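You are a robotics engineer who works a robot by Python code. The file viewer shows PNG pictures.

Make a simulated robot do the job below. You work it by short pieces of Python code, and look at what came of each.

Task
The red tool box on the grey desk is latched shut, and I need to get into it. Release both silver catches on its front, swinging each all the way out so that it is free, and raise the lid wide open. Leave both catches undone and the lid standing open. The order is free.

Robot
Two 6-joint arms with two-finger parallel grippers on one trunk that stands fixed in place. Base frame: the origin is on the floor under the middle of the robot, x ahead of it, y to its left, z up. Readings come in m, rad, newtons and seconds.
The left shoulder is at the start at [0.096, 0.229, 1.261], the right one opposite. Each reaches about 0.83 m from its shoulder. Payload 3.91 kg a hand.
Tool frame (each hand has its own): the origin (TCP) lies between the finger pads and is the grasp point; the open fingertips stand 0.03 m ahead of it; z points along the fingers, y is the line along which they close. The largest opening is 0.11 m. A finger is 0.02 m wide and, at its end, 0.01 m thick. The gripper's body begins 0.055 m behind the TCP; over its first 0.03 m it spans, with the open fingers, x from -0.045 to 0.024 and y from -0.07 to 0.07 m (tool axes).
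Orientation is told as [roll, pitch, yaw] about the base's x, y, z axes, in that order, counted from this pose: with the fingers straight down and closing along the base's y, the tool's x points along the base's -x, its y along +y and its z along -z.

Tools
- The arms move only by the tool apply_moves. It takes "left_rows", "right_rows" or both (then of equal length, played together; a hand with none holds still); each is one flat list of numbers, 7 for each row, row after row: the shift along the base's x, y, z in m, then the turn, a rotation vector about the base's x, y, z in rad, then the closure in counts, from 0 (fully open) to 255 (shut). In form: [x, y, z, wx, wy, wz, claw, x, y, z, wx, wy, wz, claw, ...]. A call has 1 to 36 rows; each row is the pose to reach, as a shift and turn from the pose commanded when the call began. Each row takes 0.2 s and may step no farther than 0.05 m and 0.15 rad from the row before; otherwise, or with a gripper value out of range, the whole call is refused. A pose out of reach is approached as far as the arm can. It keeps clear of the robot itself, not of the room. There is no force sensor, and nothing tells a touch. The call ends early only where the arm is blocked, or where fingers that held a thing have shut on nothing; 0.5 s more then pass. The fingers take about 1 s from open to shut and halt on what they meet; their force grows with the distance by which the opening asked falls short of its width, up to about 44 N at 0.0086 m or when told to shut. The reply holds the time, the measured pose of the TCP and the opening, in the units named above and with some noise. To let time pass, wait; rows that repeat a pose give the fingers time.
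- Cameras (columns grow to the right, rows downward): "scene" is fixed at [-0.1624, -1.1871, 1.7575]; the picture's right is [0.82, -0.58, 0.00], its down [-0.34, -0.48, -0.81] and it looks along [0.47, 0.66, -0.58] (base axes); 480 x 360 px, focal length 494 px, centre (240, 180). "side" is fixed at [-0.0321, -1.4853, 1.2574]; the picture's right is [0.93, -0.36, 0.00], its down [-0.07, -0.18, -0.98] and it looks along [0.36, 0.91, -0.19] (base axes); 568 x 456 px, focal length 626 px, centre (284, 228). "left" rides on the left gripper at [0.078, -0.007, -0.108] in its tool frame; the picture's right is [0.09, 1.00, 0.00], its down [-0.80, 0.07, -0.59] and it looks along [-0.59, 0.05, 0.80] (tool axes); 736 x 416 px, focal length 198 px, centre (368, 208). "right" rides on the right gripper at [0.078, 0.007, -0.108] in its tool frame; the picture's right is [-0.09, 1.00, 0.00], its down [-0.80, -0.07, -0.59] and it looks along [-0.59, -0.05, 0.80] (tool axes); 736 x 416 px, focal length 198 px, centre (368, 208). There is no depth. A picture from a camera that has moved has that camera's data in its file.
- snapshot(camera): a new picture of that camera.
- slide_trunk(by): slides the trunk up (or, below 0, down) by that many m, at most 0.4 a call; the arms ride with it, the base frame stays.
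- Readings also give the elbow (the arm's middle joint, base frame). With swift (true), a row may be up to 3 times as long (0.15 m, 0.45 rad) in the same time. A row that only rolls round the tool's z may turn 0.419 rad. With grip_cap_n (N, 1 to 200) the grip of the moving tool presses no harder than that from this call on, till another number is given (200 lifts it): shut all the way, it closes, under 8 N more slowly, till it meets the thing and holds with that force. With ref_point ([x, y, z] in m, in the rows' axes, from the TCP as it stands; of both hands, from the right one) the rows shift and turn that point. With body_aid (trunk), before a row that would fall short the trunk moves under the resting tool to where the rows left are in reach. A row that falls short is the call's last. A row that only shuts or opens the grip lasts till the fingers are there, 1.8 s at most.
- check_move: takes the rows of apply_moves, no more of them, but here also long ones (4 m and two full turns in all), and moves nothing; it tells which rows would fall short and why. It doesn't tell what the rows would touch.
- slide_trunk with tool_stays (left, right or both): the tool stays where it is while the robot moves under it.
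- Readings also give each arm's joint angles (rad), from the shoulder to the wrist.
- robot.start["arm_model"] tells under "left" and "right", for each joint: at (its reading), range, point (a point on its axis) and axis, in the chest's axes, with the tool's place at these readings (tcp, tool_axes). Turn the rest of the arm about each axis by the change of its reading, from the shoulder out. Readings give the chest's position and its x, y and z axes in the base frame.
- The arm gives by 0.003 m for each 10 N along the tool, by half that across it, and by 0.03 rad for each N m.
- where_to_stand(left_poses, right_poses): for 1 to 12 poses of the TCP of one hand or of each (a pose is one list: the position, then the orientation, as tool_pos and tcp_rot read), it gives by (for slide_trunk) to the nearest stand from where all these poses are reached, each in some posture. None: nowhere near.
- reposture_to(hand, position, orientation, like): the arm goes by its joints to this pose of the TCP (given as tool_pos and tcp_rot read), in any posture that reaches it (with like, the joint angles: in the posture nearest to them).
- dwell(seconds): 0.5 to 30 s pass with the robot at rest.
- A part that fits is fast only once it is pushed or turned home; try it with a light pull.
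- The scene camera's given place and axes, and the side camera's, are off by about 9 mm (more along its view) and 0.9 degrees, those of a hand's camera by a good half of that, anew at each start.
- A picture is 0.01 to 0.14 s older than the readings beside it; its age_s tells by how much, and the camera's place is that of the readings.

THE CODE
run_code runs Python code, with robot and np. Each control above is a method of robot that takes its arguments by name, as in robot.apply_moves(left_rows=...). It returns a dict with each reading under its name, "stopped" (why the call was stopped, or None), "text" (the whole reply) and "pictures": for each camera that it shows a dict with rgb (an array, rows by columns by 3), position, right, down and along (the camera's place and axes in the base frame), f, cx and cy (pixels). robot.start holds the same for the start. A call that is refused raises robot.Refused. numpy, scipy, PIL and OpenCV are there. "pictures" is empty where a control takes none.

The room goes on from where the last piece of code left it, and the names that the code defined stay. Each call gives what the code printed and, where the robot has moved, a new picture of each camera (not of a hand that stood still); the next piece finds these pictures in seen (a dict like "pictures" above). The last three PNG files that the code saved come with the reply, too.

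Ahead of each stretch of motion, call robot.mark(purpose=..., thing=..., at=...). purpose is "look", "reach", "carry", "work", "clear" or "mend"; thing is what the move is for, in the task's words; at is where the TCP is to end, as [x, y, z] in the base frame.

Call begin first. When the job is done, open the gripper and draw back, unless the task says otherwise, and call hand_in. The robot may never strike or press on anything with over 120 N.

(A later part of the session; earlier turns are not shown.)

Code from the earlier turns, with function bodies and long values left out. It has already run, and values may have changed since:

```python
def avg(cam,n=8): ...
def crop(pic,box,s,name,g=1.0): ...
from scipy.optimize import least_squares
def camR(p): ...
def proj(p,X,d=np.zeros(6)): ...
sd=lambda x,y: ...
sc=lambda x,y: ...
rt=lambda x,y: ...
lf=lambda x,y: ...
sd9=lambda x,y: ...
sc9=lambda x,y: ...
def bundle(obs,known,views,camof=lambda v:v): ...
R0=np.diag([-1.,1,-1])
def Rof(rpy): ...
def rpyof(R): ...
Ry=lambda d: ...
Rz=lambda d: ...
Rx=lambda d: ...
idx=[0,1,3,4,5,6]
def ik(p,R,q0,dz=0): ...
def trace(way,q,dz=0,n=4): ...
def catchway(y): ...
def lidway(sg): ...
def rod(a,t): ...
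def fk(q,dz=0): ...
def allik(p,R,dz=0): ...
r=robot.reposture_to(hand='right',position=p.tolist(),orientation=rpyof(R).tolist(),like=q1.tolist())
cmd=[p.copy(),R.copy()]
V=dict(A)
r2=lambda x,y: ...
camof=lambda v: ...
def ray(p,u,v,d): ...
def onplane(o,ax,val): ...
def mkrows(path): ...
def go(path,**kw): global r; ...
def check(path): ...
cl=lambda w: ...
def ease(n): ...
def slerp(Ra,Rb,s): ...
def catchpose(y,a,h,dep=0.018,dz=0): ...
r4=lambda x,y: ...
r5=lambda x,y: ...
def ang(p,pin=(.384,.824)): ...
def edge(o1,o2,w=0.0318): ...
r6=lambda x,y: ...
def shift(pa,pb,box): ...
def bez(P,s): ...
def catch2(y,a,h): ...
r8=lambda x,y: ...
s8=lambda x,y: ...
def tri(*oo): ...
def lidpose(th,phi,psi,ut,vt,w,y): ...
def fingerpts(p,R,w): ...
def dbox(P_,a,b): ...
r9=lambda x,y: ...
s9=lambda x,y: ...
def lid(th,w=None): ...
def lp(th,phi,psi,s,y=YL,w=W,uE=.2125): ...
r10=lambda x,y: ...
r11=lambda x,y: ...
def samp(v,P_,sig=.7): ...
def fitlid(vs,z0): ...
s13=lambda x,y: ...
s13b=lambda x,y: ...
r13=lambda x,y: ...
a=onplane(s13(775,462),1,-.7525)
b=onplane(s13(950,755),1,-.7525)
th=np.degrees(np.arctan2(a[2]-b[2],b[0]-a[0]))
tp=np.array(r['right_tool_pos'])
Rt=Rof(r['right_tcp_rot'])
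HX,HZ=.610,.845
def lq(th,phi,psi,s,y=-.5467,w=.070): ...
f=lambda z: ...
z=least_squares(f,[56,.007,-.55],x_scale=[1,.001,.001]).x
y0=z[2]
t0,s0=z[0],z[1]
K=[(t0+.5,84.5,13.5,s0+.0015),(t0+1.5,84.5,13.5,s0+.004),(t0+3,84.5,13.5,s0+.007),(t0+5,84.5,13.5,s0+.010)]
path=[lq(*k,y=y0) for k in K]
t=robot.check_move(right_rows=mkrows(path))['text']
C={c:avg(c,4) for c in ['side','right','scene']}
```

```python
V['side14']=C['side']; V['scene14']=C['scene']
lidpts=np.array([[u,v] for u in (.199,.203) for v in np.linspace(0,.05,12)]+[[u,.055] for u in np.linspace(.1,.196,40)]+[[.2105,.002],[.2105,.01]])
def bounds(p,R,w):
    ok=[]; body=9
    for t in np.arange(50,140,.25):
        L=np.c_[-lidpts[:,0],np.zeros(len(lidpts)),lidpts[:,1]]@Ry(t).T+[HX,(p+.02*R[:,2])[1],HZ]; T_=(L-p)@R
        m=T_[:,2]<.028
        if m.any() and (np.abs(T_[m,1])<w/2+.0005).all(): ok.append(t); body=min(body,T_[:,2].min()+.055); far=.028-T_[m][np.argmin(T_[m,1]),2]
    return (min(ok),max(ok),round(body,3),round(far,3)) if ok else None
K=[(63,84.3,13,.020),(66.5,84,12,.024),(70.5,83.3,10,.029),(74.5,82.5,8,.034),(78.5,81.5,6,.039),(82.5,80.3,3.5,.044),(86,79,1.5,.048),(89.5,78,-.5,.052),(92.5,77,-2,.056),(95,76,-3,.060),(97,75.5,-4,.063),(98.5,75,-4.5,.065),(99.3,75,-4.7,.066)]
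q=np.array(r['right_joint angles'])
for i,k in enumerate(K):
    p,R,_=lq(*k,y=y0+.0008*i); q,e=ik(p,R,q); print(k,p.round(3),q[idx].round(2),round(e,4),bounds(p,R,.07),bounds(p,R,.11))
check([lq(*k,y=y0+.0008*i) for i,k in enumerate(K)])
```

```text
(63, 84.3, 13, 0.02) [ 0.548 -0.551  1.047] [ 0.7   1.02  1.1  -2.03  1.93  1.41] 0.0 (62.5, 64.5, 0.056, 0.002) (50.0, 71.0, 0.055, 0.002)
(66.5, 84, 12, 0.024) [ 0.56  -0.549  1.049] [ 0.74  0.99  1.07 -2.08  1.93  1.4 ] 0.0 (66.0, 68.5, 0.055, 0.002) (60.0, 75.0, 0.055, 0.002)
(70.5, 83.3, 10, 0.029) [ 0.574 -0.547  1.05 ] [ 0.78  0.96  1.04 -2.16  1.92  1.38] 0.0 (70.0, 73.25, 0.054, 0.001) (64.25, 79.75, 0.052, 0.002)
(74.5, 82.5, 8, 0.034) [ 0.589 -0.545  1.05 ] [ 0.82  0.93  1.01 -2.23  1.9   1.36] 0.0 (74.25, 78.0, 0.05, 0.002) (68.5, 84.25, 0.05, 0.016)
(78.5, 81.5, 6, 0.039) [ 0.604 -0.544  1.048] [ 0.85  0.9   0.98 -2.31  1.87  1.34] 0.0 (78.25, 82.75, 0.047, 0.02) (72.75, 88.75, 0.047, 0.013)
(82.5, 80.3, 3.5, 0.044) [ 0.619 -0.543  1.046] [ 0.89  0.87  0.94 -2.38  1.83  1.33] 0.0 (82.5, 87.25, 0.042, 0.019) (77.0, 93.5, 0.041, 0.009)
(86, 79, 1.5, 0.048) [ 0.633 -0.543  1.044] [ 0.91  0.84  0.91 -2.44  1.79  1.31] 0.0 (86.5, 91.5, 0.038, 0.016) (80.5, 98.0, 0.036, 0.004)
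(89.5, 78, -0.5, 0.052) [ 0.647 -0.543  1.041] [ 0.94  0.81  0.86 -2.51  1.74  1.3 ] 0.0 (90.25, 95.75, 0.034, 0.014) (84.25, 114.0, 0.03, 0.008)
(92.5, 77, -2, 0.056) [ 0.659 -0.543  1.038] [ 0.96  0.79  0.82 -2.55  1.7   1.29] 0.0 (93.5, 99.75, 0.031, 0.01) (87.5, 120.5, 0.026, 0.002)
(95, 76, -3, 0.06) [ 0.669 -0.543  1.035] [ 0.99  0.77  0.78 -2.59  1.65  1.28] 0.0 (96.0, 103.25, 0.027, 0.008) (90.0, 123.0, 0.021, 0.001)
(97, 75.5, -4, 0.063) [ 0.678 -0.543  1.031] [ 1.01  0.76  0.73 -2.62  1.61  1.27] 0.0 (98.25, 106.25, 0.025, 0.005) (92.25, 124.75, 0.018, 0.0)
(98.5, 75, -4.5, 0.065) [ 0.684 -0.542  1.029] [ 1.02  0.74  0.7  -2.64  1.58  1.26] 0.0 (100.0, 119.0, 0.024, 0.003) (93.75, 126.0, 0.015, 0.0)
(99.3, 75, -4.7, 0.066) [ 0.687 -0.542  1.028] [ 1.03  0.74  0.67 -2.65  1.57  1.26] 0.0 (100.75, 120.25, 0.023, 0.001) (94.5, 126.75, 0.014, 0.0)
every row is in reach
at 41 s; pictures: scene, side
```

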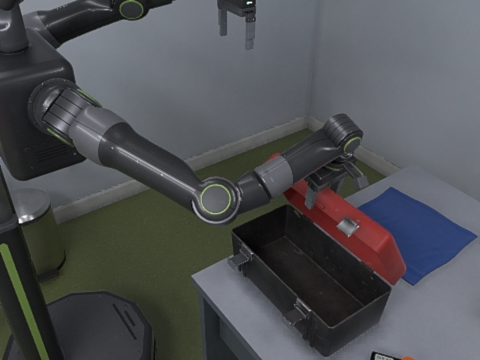

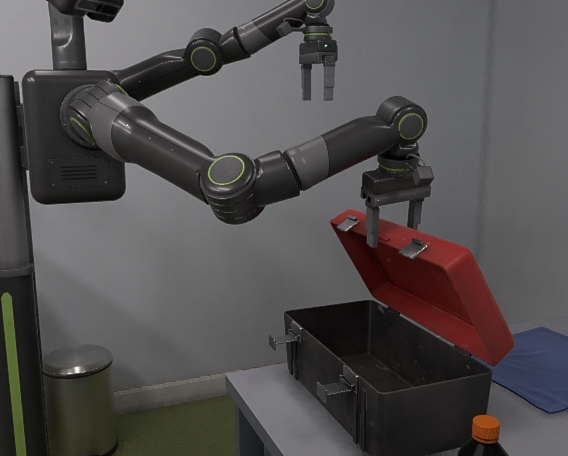

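```python
def lf_(th,phi,psi,s,y,w):
    R=Ry(phi)@Rz(psi)@Ry(-90)@Rz(90)@R0
    F=np.array([HX,y,HZ])+Ry(th)@[-.198,0,.054]
    return F+R[:,2]*s/np.cos(np.radians(psi))-R@[0,-w/2,.03],R,cl(w)
P1=[lq(*k,y=y0+.001*i) for i,k in enumerate([(63,84.3,13,.021),(66.5,84,12,.027),(70.5,83.6,10,.034),(74.5,83.2,8,.040),(78.5,82.7,6,.045)])]
K2=[(86.5,82.2,4,.028,-.543,.07),(90,81.7,2,.027,-.542,.073),(93.5,81.2,.5,.026,-.541,.081),(97,80.7,-1,.025,-.540,.091),(100,80.3,-2,.024,-.539,.101),(103,80,-3,.023,-.538,.11),(105.5,80,-4,.022,-.537,.11),(107.5,80,-5,.021,-.536,.11),(109,80,-5.5,.021,-.536,.11)]
P2=[lf_(*k) for k in K2]
q=np.array(r['right_joint angles'])
for p,R,c in P1+P2+[lf_(115,79,-8,.02,-.53,.11),lf_(120,77,-8,.018,-.525,.11)]:
    q,e=ik(p,R,q); w=.11*(1-c/255); print(p.round(3),round(w,3),q[idx].round(2),round(e,4),bounds(p,R,w),bounds(p,R,.07))
check(P1+P2)
```

```text
[ 0.548 -0.551  1.046] 0.07 [ 0.7   1.02  1.1  -2.03  1.93  1.41] 0.0 (62.5, 64.5, 0.055, 0.001) (62.5, 64.5, 0.055, 0.001)
[ 0.56  -0.548  1.046] 0.07 [ 0.74  0.99  1.07 -2.09  1.92  1.4 ] 0.0 (66.0, 68.25, 0.052, 0.0) (66.0, 68.25, 0.052, 0.0)
[ 0.575 -0.546  1.045] 0.07 [ 0.78  0.95  1.04 -2.17  1.91  1.38] 0.0 (70.0, 72.75, 0.049, 0.002) (70.0, 72.75, 0.049, 0.002)
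[ 0.59  -0.544  1.043] 0.07 [ 0.82  0.92  1.   -2.25  1.9   1.36] 0.0 (74.25, 77.5, 0.044, 0.002) (74.25, 77.5, 0.044, 0.002)
[ 0.605 -0.543  1.042] 0.07 [ 0.86  0.88  0.95 -2.33  1.87  1.33] 0.0 (78.25, 82.5, 0.04, 0.001) (78.25, 82.5, 0.04, 0.001)
[ 0.617 -0.543  1.043] 0.07 [ 0.9   0.86  0.91 -2.4   1.85  1.31] 0.0 (81.75, 86.25, 0.04, 0.024) (81.75, 86.25, 0.04, 0.024)
[ 0.627 -0.542  1.041] 0.073 [ 0.92  0.83  0.88 -2.46  1.82  1.3 ] 0.0 (84.25, 89.75, 0.036, 0.023) (84.75, 89.25, 0.036, 0.024)
[ 0.635 -0.541  1.037] 0.081 [ 0.93  0.81  0.87 -2.5   1.8   1.3 ] 0.0 (85.25, 93.25, 0.031, 0.022) (86.75, 91.5, 0.032, 0.025)
[ 0.642 -0.54   1.033] 0.091 [ 0.94  0.8   0.85 -2.54  1.77  1.3 ] 0.0 (85.5, 97.0, 0.025, 0.021) (88.5, 93.5, 0.027, 0.027)
[ 0.647 -0.539  1.028] 0.101 [ 0.94  0.78  0.85 -2.56  1.75  1.3 ] 0.0 (85.0, 100.0, 0.02, 0.02) (89.5, 94.75, 0.022, 0.03)
[ 0.652 -0.538  1.023] 0.11 [ 0.95  0.77  0.83 -2.59  1.73  1.3 ] 0.0 (85.0, 103.0, 0.014, 0.019) (90.75, 96.0, 0.017, 0.033)
[ 0.659 -0.536  1.02 ] 0.11 [ 0.97  0.75  0.79 -2.63  1.7   1.29] 0.0 (87.0, 105.5, 0.01, 0.018) (92.75, 98.5, 0.014, 0.033)
[ 0.665 -0.535  1.017] 0.11 [ 0.99  0.73  0.76 -2.66  1.68  1.28] 0.0 (88.5, 107.5, 0.007, 0.017) (94.25, 100.25, 0.011, 0.033)
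[ 0.67  -0.535  1.014] 0.11 [ 1.    0.72  0.72 -2.69  1.65  1.27] 0.0 (89.5, 109.0, 0.004, 0.017) (95.5, 101.75, 0.009, 0.034)
[ 0.687 -0.529  1.001] 0.11 [ 1.03  0.68  0.64 -2.76  1.57  1.28] 0.0 (93.5, 115.25, -0.009, 0.024) (99.5, 106.75, -0.002, 0.037)
[ 0.7   -0.523  0.989] 0.11 [ 1.05  0.66  0.58 -2.77  1.48  1.28] 0.0 (96.0, 120.0, -0.023, 0.022) (102.0, 110.75, -0.014, 0.04)
every row is in reach
at 41 s; pictures: scene, side
```

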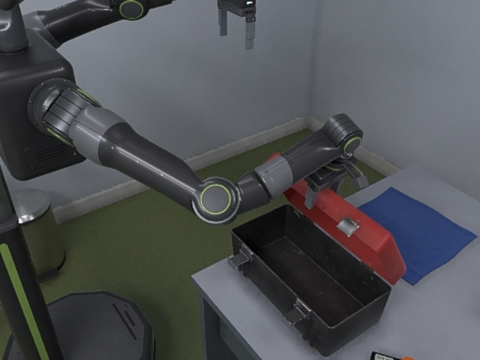

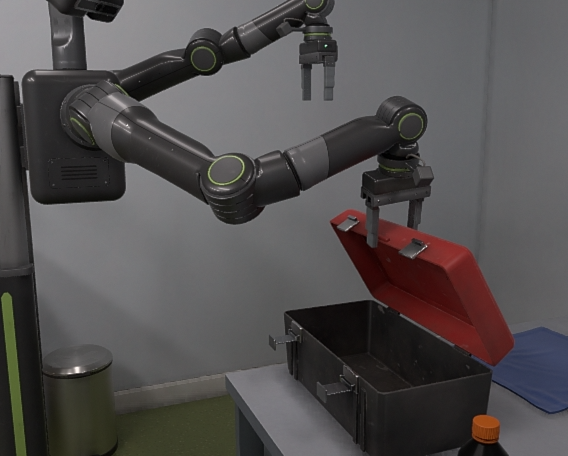

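```python
K2=[(86.5,82.5,4,.027,-.543,.073),(90,82.2,2,.026,-.542,.077),(93.5,82,.5,.025,-.541,.081),(96.5,82,-1,.024,-.540,.085),(99,82,-2,.023,-.539,.085),(100.5,82,-2.5,.022,-.538,.085)]
path=P1+[lf_(*k) for k in K2]
print(bounds(path[-1][0],path[-1][1],.085))
t=robot.check_move(right_rows=mkrows(path))['text']; print(t); assert 'every row' in t
robot.mark(purpose="work",thing="lid of the red tool box",at=path[-1][0].tolist())
go(path)
C={c:avg(c,4) for c in ['side','right','scene']}
print(shift(V['side13'],C['side'],(400,385,480,410)))
crop(C['right'],(280,90,500,250),5,'a.png',0.7)
crop(C['side'],(350,160,568,420),4,'b.png',0.6)
```

```text
(90.25, 100.5, 0.026, 0.018)
every row is in reach
stopped: None
time_s: 43.2
right_tool_pos: [0.6594, -0.5382, 1.0328]
right_tcp_rot: [-0.132, 0.044, 1.564]
right_width: 0.085
right_joint angles: [1.0, 0.761, 0.0, 0.78, -2.62, 1.766, 1.278]
right_elbow: [0.3623, -0.4349, 1.1441]
right joints allow a turn about the tool's z of: [1.745, -4.189]
chest position: [0.0082, -0.0035, 1.2364]
pos err [ 0.0034 -0.0005  0.001 ] rot err [-0.001  0.008 -0.001]
(array([ 0.09, -0.1 ]), 0.971)
at 43 s; pictures: scene, right, side, a.png, b.png
```

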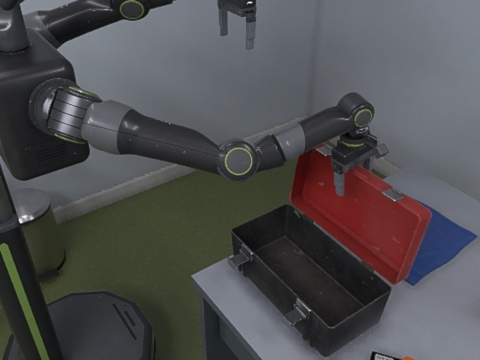

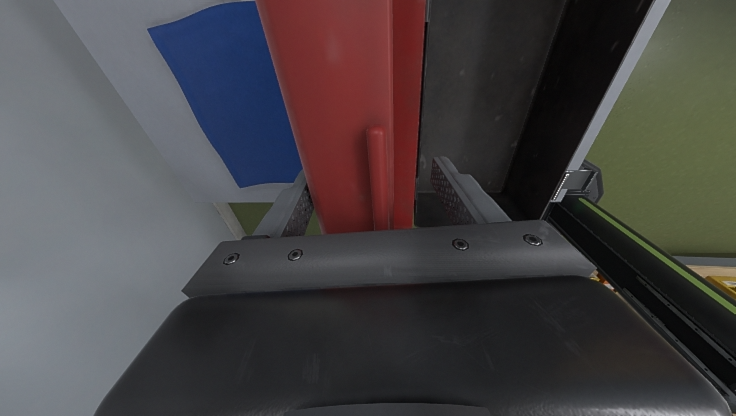

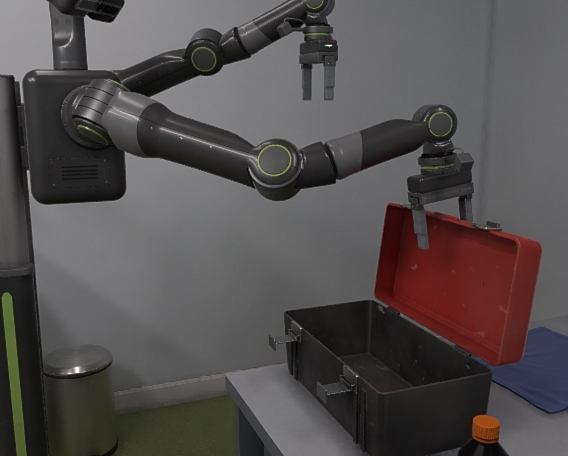

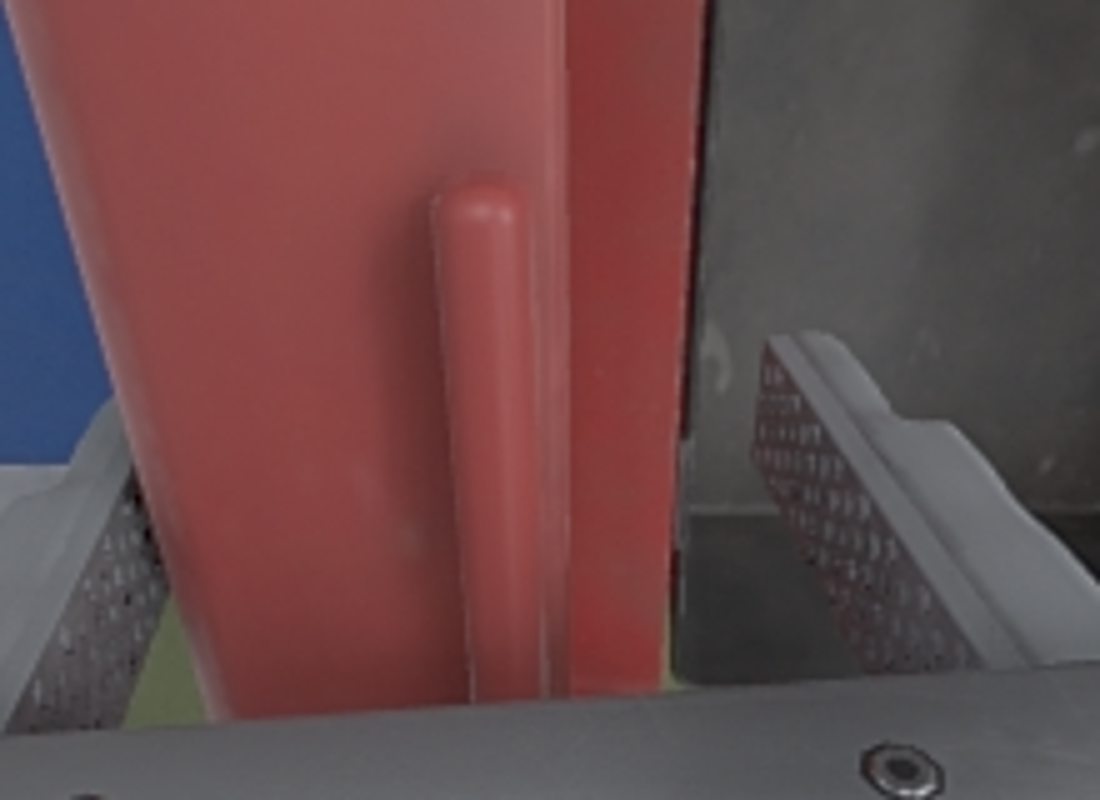

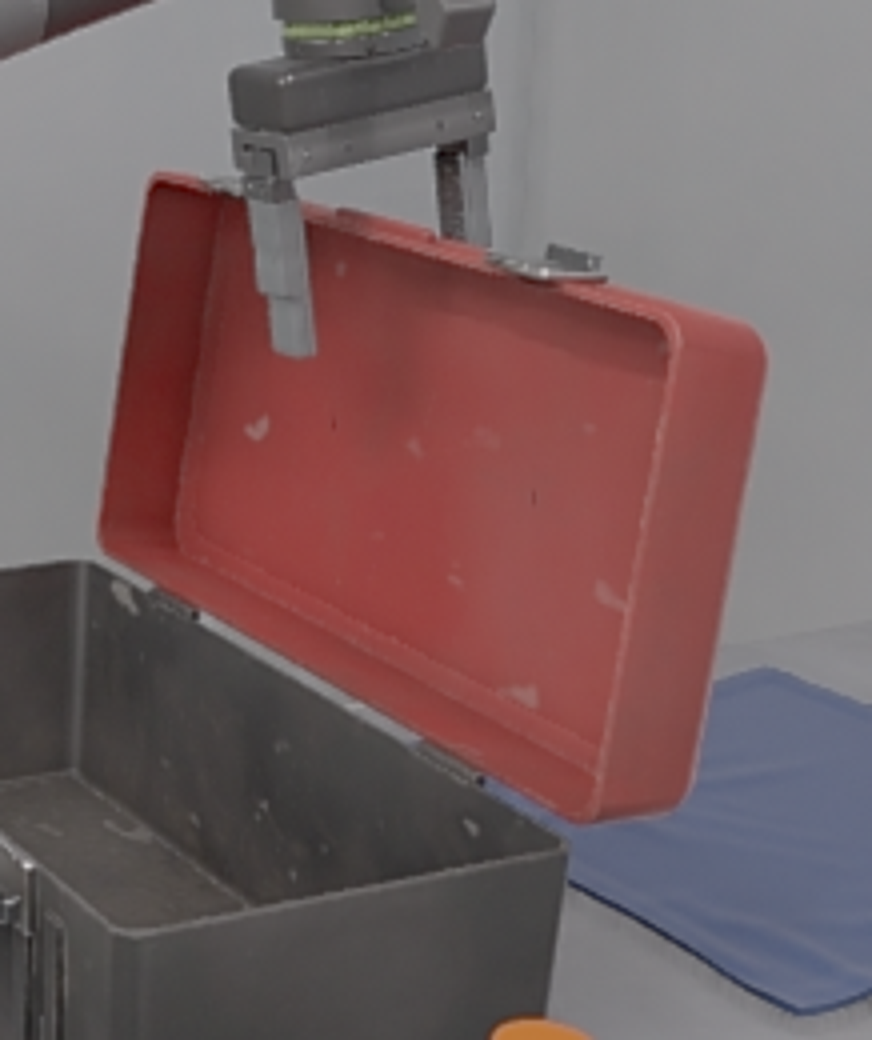

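```python
V['side15']=C['side']; V['scene15']=C['scene']; V['right15']=C['right']
s15=lambda x,y:('side15',350+x/4,160+y/4)
a=onplane(s15(672,365),1,-.7525); b=onplane(s15(601,785),1,-.7525); th=np.degrees(np.arctan2(a[2]-b[2],b[0]-a[0])); print(a,b,th)
K3=[(101.5,82,-3.5,.021,-.537,.088),(103.5,82,-4.5,.020,-.536,.09),(106,82,-5.5,.019,-.534,.09),(108,82,-6.5,.018,-.533,.09),(109.7,82,-7,.017,-.532,.09),(110.5,82,-7.2,.017,-.531,.09)]
path=[lf_(*k) for k in K3]
bd=bounds(path[-1][0],path[-1][1],.09); print(bd,ik(path[-1][0],path[-1][1],np.array(r['right_joint angles'])))
t=robot.check_move(right_rows=mkrows(path))['text']; print(t); assert 'every row' in t and bd[0]<th-.5 and bd[2]>.008
robot.mark(purpose="work",thing="lid of the red tool box",at=path[-1][0].tolist())
go(path)
C={c:avg(c,4) for c in ['side','right','scene']}
print(shift(V['side13'],C['side'],(400,385,480,410)))
crop(C['right'],(280,90,500,250),5,'a.png',0.7)
crop(C['side'],(350,160,568,420),4,'b.png',0.6)
```

```text
[ 0.6363 -0.7525  1.0325] [ 0.6141 -0.7525  0.8674] 97.65828259135473
(97.0, 110.5, 0.014, 0.013) (array([ 1.09613243,  0.68470045,  0.        ,  0.57276361, -2.78225232,
        1.61751284,  1.24655484]), 5.2496680189272804e-12)
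every row is in reach
stopped: None
time_s: 45.4
right_tool_pos: [0.6833, -0.5301, 1.0177]
right_tcp_rot: [-0.139, 0.121, 1.557]
right_width: 0.0896
right_joint angles: [1.065, 0.691, 0.0, 0.653, -2.763, 1.662, 1.265]
right_elbow: [0.3797, -0.412, 1.151]
right joints allow a turn about the tool's z of: [1.745, -4.189]
chest position: [0.0078, -0.0032, 1.2364]
pos err [-0.0003 -0.0007 -0.0002] rot err [0.003 0.002 0.004]
(array([ 0.07, -0.13]), 0.974)
at 45 s; pictures: scene, right, side, a.png, b.png
```

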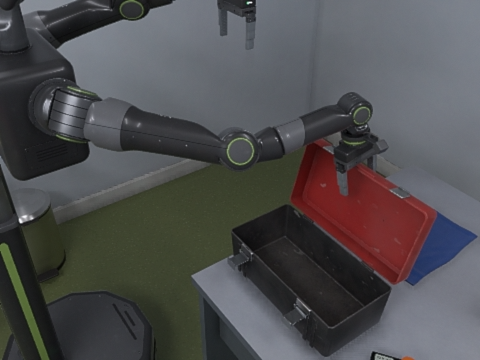

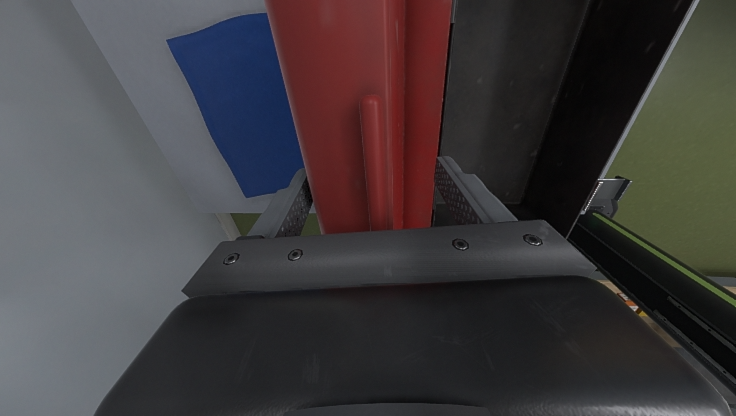

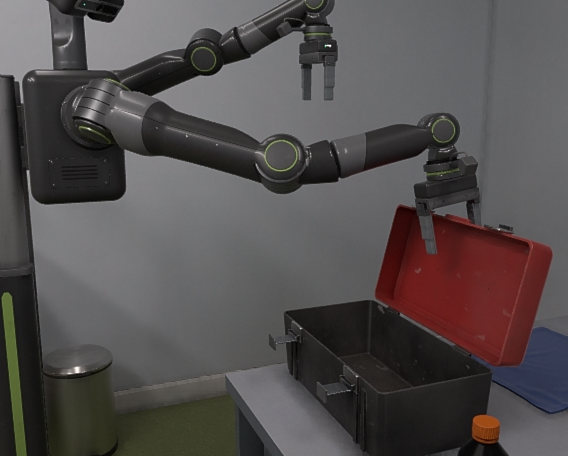

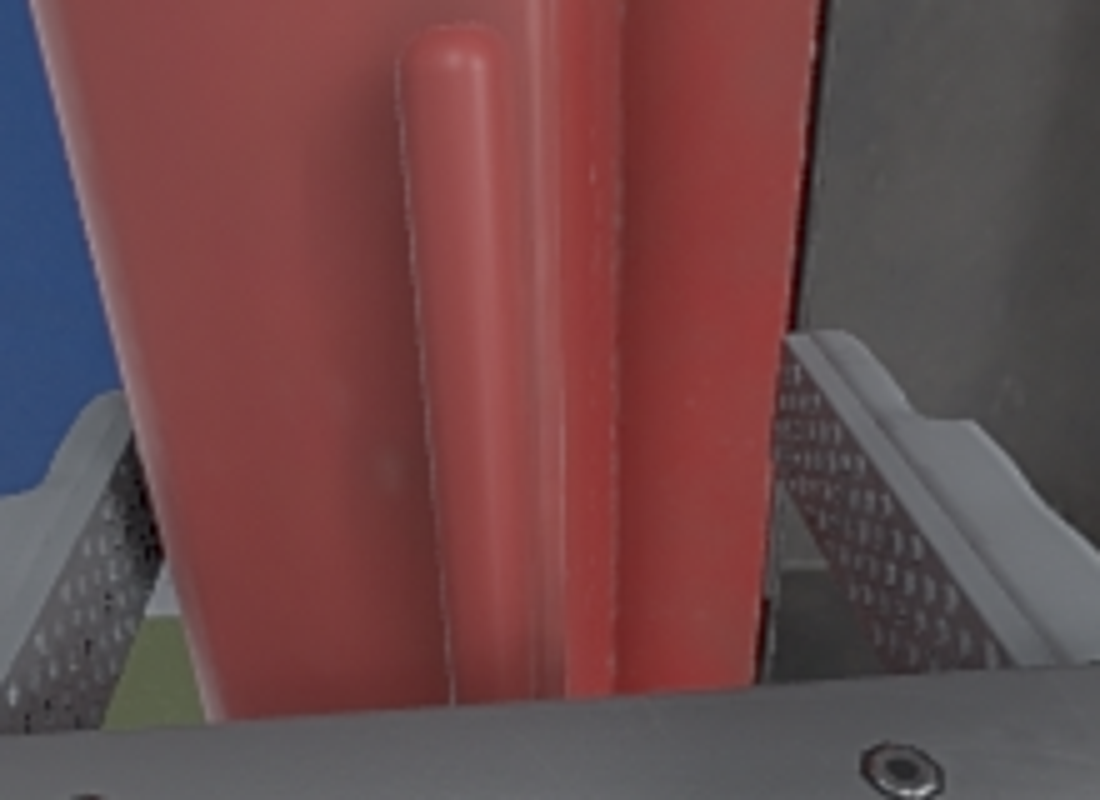

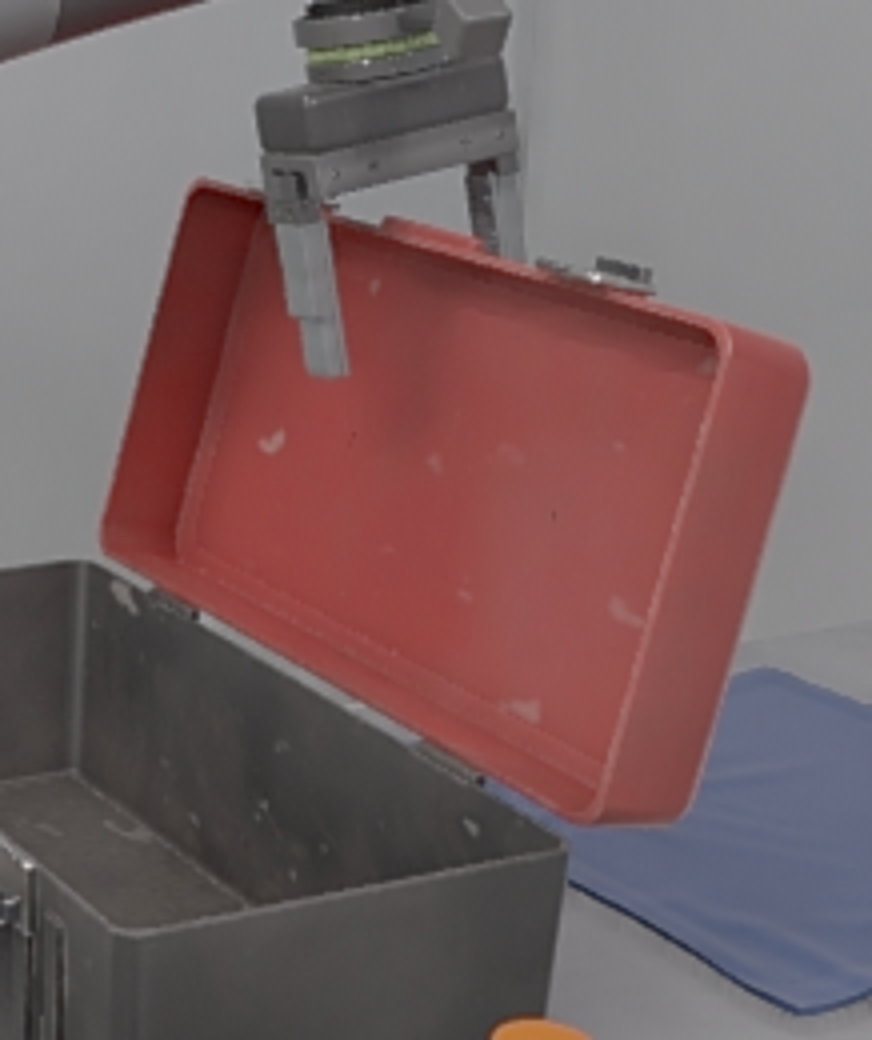

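```python
V['side16']=C['side']; V['scene16']=C['scene']
s16=lambda x,y:('side16',350+x/4,160+y/4)
a=onplane(s16(718,380),1,-.7525); b=onplane(s16(606,785),1,-.7525); th=np.degrees(np.arctan2(a[2]-b[2],b[0]-a[0])); print(th)
robot.mark(purpose="clear",thing="lid of the red tool box",at=cmd[0].tolist())
go([(cmd[0],cmd[1],0)],grip_cap_n=200)
C={c:avg(c,4) for c in ['side','right','scene']}
print('lid shift',shift(V['side16'],C['side'],(505,230,560,310)))
crop(C['right'],(260,90,500,250),5,'a.png',0.7)
```

```text
105.11942004954845
stopped: None
time_s: 46.4
right_tool_pos: [0.6834, -0.5312, 1.0172]
right_tcp_rot: [-0.137, 0.117, 1.557]
right_width: 0.11
right_joint angles: [1.066, 0.693, 0.0, 0.649, -2.763, 1.662, 1.262]
right_elbow: [0.3825, -0.4128, 1.1498]
right joints allow a turn about the tool's z of: [1.745, -4.189]
chest position: [0.0078, -0.0032, 1.2364]
pos err [-0.0002 -0.0018 -0.0007] rot err [0.007 0.004 0.003]
lid shift (array([-0.  , -0.01]), 1.0)
at 46 s; pictures: scene, right, side, a.png
```

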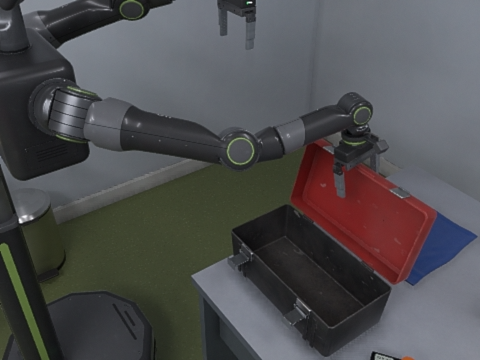

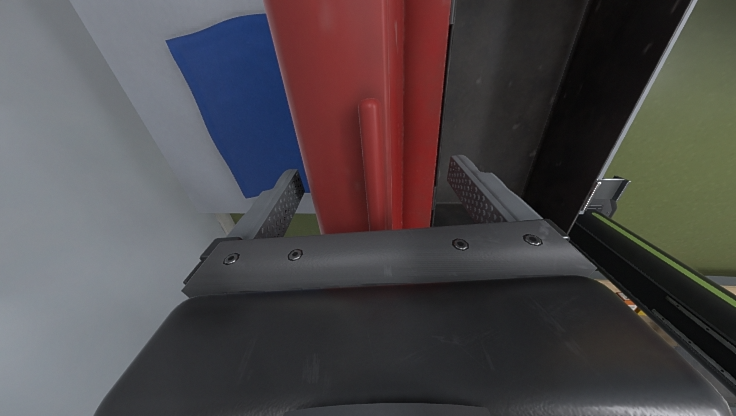

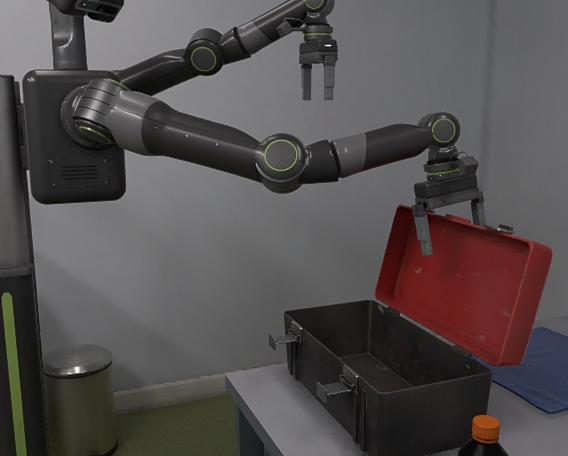

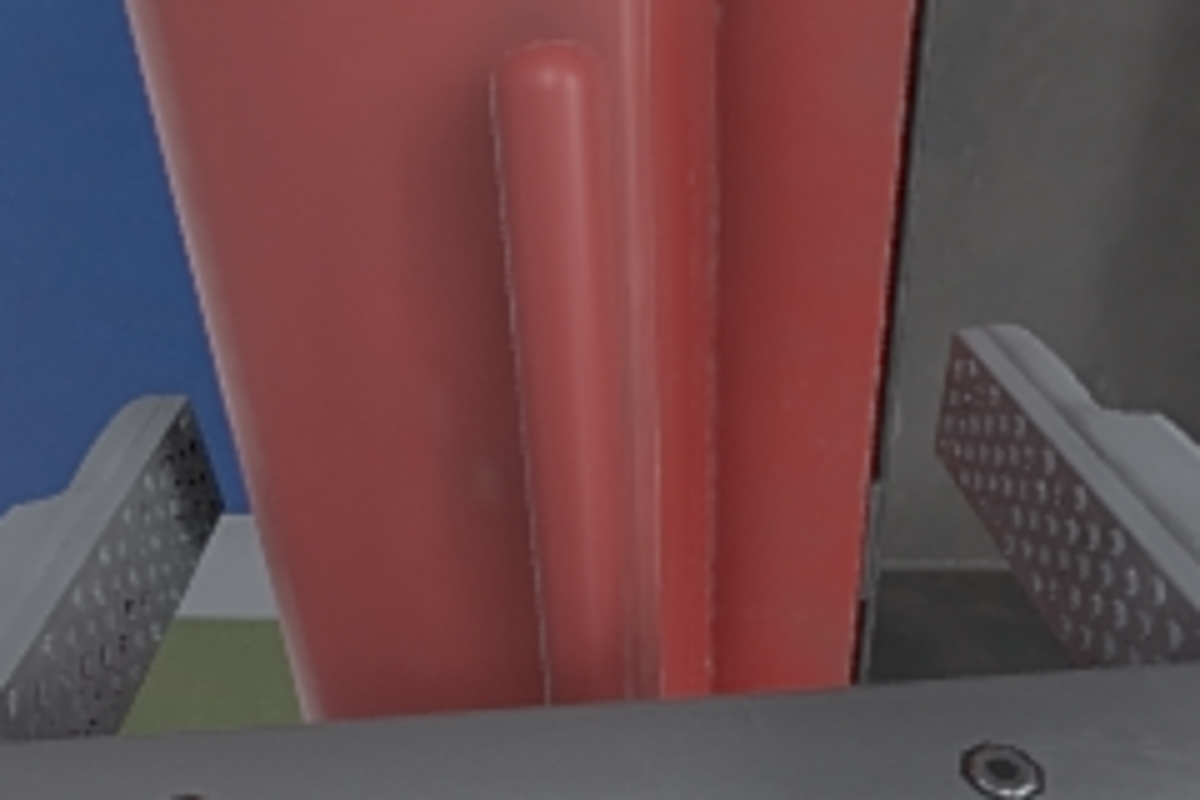

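```python
p0=cmd[0].copy(); zt=cmd[1][:,2]
pe=np.array([.55,-.50,1.16]); Re=Ry(48)@Rz(8)@Ry(-90)@Rz(90)@R0
Pz=[p0,p0-.07*zt,p0-.125*zt,pe]
n=11; ss=[0.4*(i/n)+0.6*e for i,e in zip(range(1,n+1),ease(n))]
path=[(bez(Pz,s),slerp(cmd[1],Re,s**1.2),0) for s in ss]
q=np.array(r['right_joint angles']); dm=[]; em=[]
for p,R,c in path:
    L=(fingerpts(p,R,.11)-[HX,0,HZ])@Ry(105.5); d=min(dbox(L,[-.204,-.76,0],[0,-.34,.056]),dbox(L,[-.212,-.76,-.004],[-.2,-.34,.024]))
    q,e=ik(p,R,q); dm.append(d); em.append(e); print(p.round(3),d,q[idx].round(2),round(e,4))
t=robot.check_move(right_rows=mkrows(path))['text']; print(t)
if 'every row' in t and min(dm)>.008 and max(em)<.003:
    robot.mark(purpose="clear",thing="lid of the red tool box",at=pe.tolist())
    go(path)
    C={c:avg(c,4) for c in ['side','scene']}
    print('lid shift',shift(V['side16'],C['side'],(505,230,560,310)))
    crop(C['side'],(250,190,568,456),4,'a.png',0.7)
```

```text
[ 0.682 -0.528  1.028] 0.017 [ 1.08  0.7   0.63 -2.76  1.65  1.26] 0.0
[ 0.68  -0.526  1.042] 0.02 [ 1.06  0.72  0.72 -2.71  1.69  1.28] 0.0
[ 0.677 -0.524  1.06 ] 0.024 [ 1.03  0.74  0.82 -2.65  1.72  1.31] 0.0
[ 0.671 -0.521  1.079] 0.033 [ 0.99  0.78  0.93 -2.57  1.74  1.34] 0.0
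[ 0.663 -0.518  1.098] 0.04 [ 0.95  0.83  1.05 -2.46  1.75  1.39] 0.0
[ 0.65  -0.515  1.116] 0.052 [ 0.88  0.89  1.18 -2.34  1.73  1.46] 0.0
[ 0.632 -0.511  1.131] 0.069 [ 0.81  0.97  1.31 -2.2   1.69  1.54] 0.0
[ 0.611 -0.508  1.143] 0.089 [ 0.71  1.06  1.45 -2.06  1.61  1.62] 0.0
[ 0.587 -0.505  1.152] 0.109 [ 0.6   1.17  1.56 -1.92  1.49  1.69] 0.0
[ 0.566 -0.502  1.157] 0.123 [ 0.48  1.29  1.66 -1.8   1.35  1.74] 0.0
[ 0.55 -0.5   1.16] 0.133 [ 0.37  1.4   1.72 -1.7   1.2   1.77] 0.0
every row is in reach
stopped: None
time_s: 49.2
right_tool_pos: [0.5501, -0.4985, 1.1593]
right_tcp_rot: [-0.741, -0.103, 1.667]
right_width: 0.11
right_joint angles: [0.351, 1.426, 0.0, 1.752, -1.691, 1.18, 1.796]
right_elbow: [0.1505, -0.5764, 1.2031]
right joints allow a turn about the tool's z of: [1.222, -4.712]
chest position: [0.0055, -0.0033, 1.236]
pos err [ 0.0001  0.0015 -0.0007] rot err [-0.    -0.003  0.002]
lid shift (array([-0.01, -0.01]), 1.0)
at 49 s; pictures: scene, right, side, a.png
```

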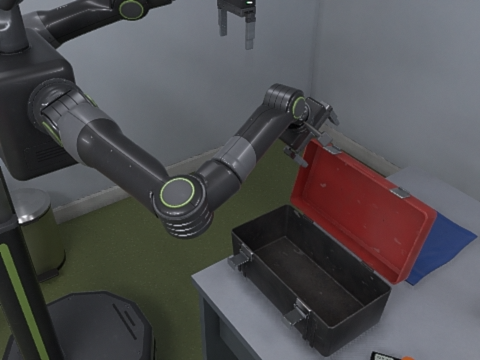

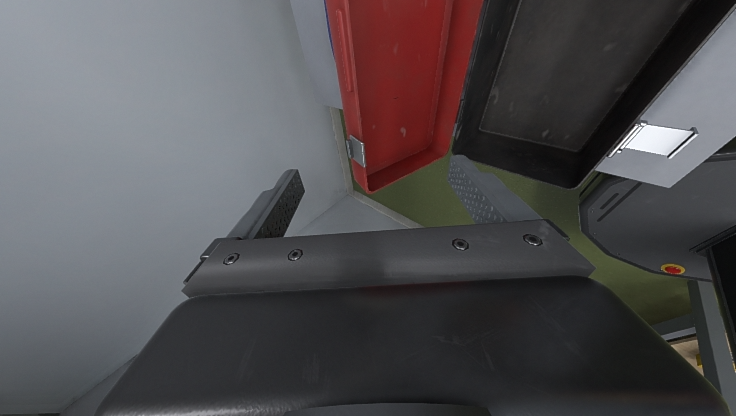

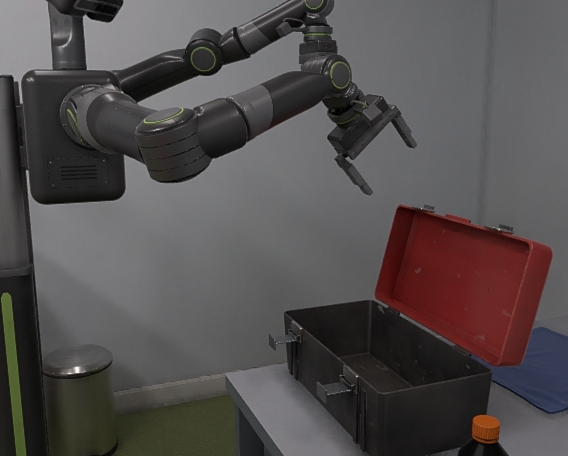

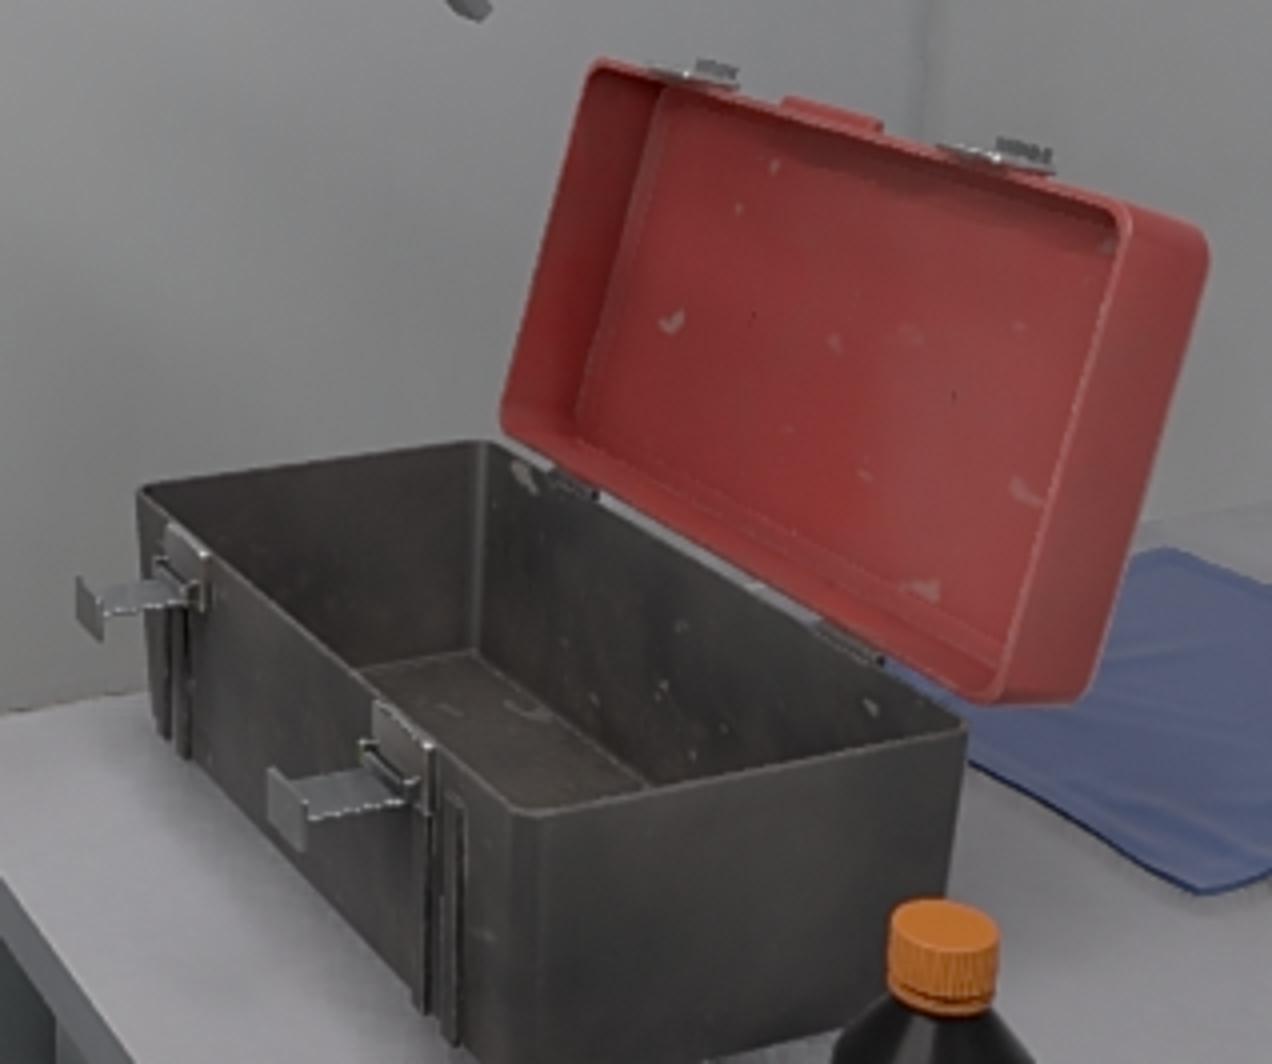

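Request:
hand_in()

```text
Handed in.
```

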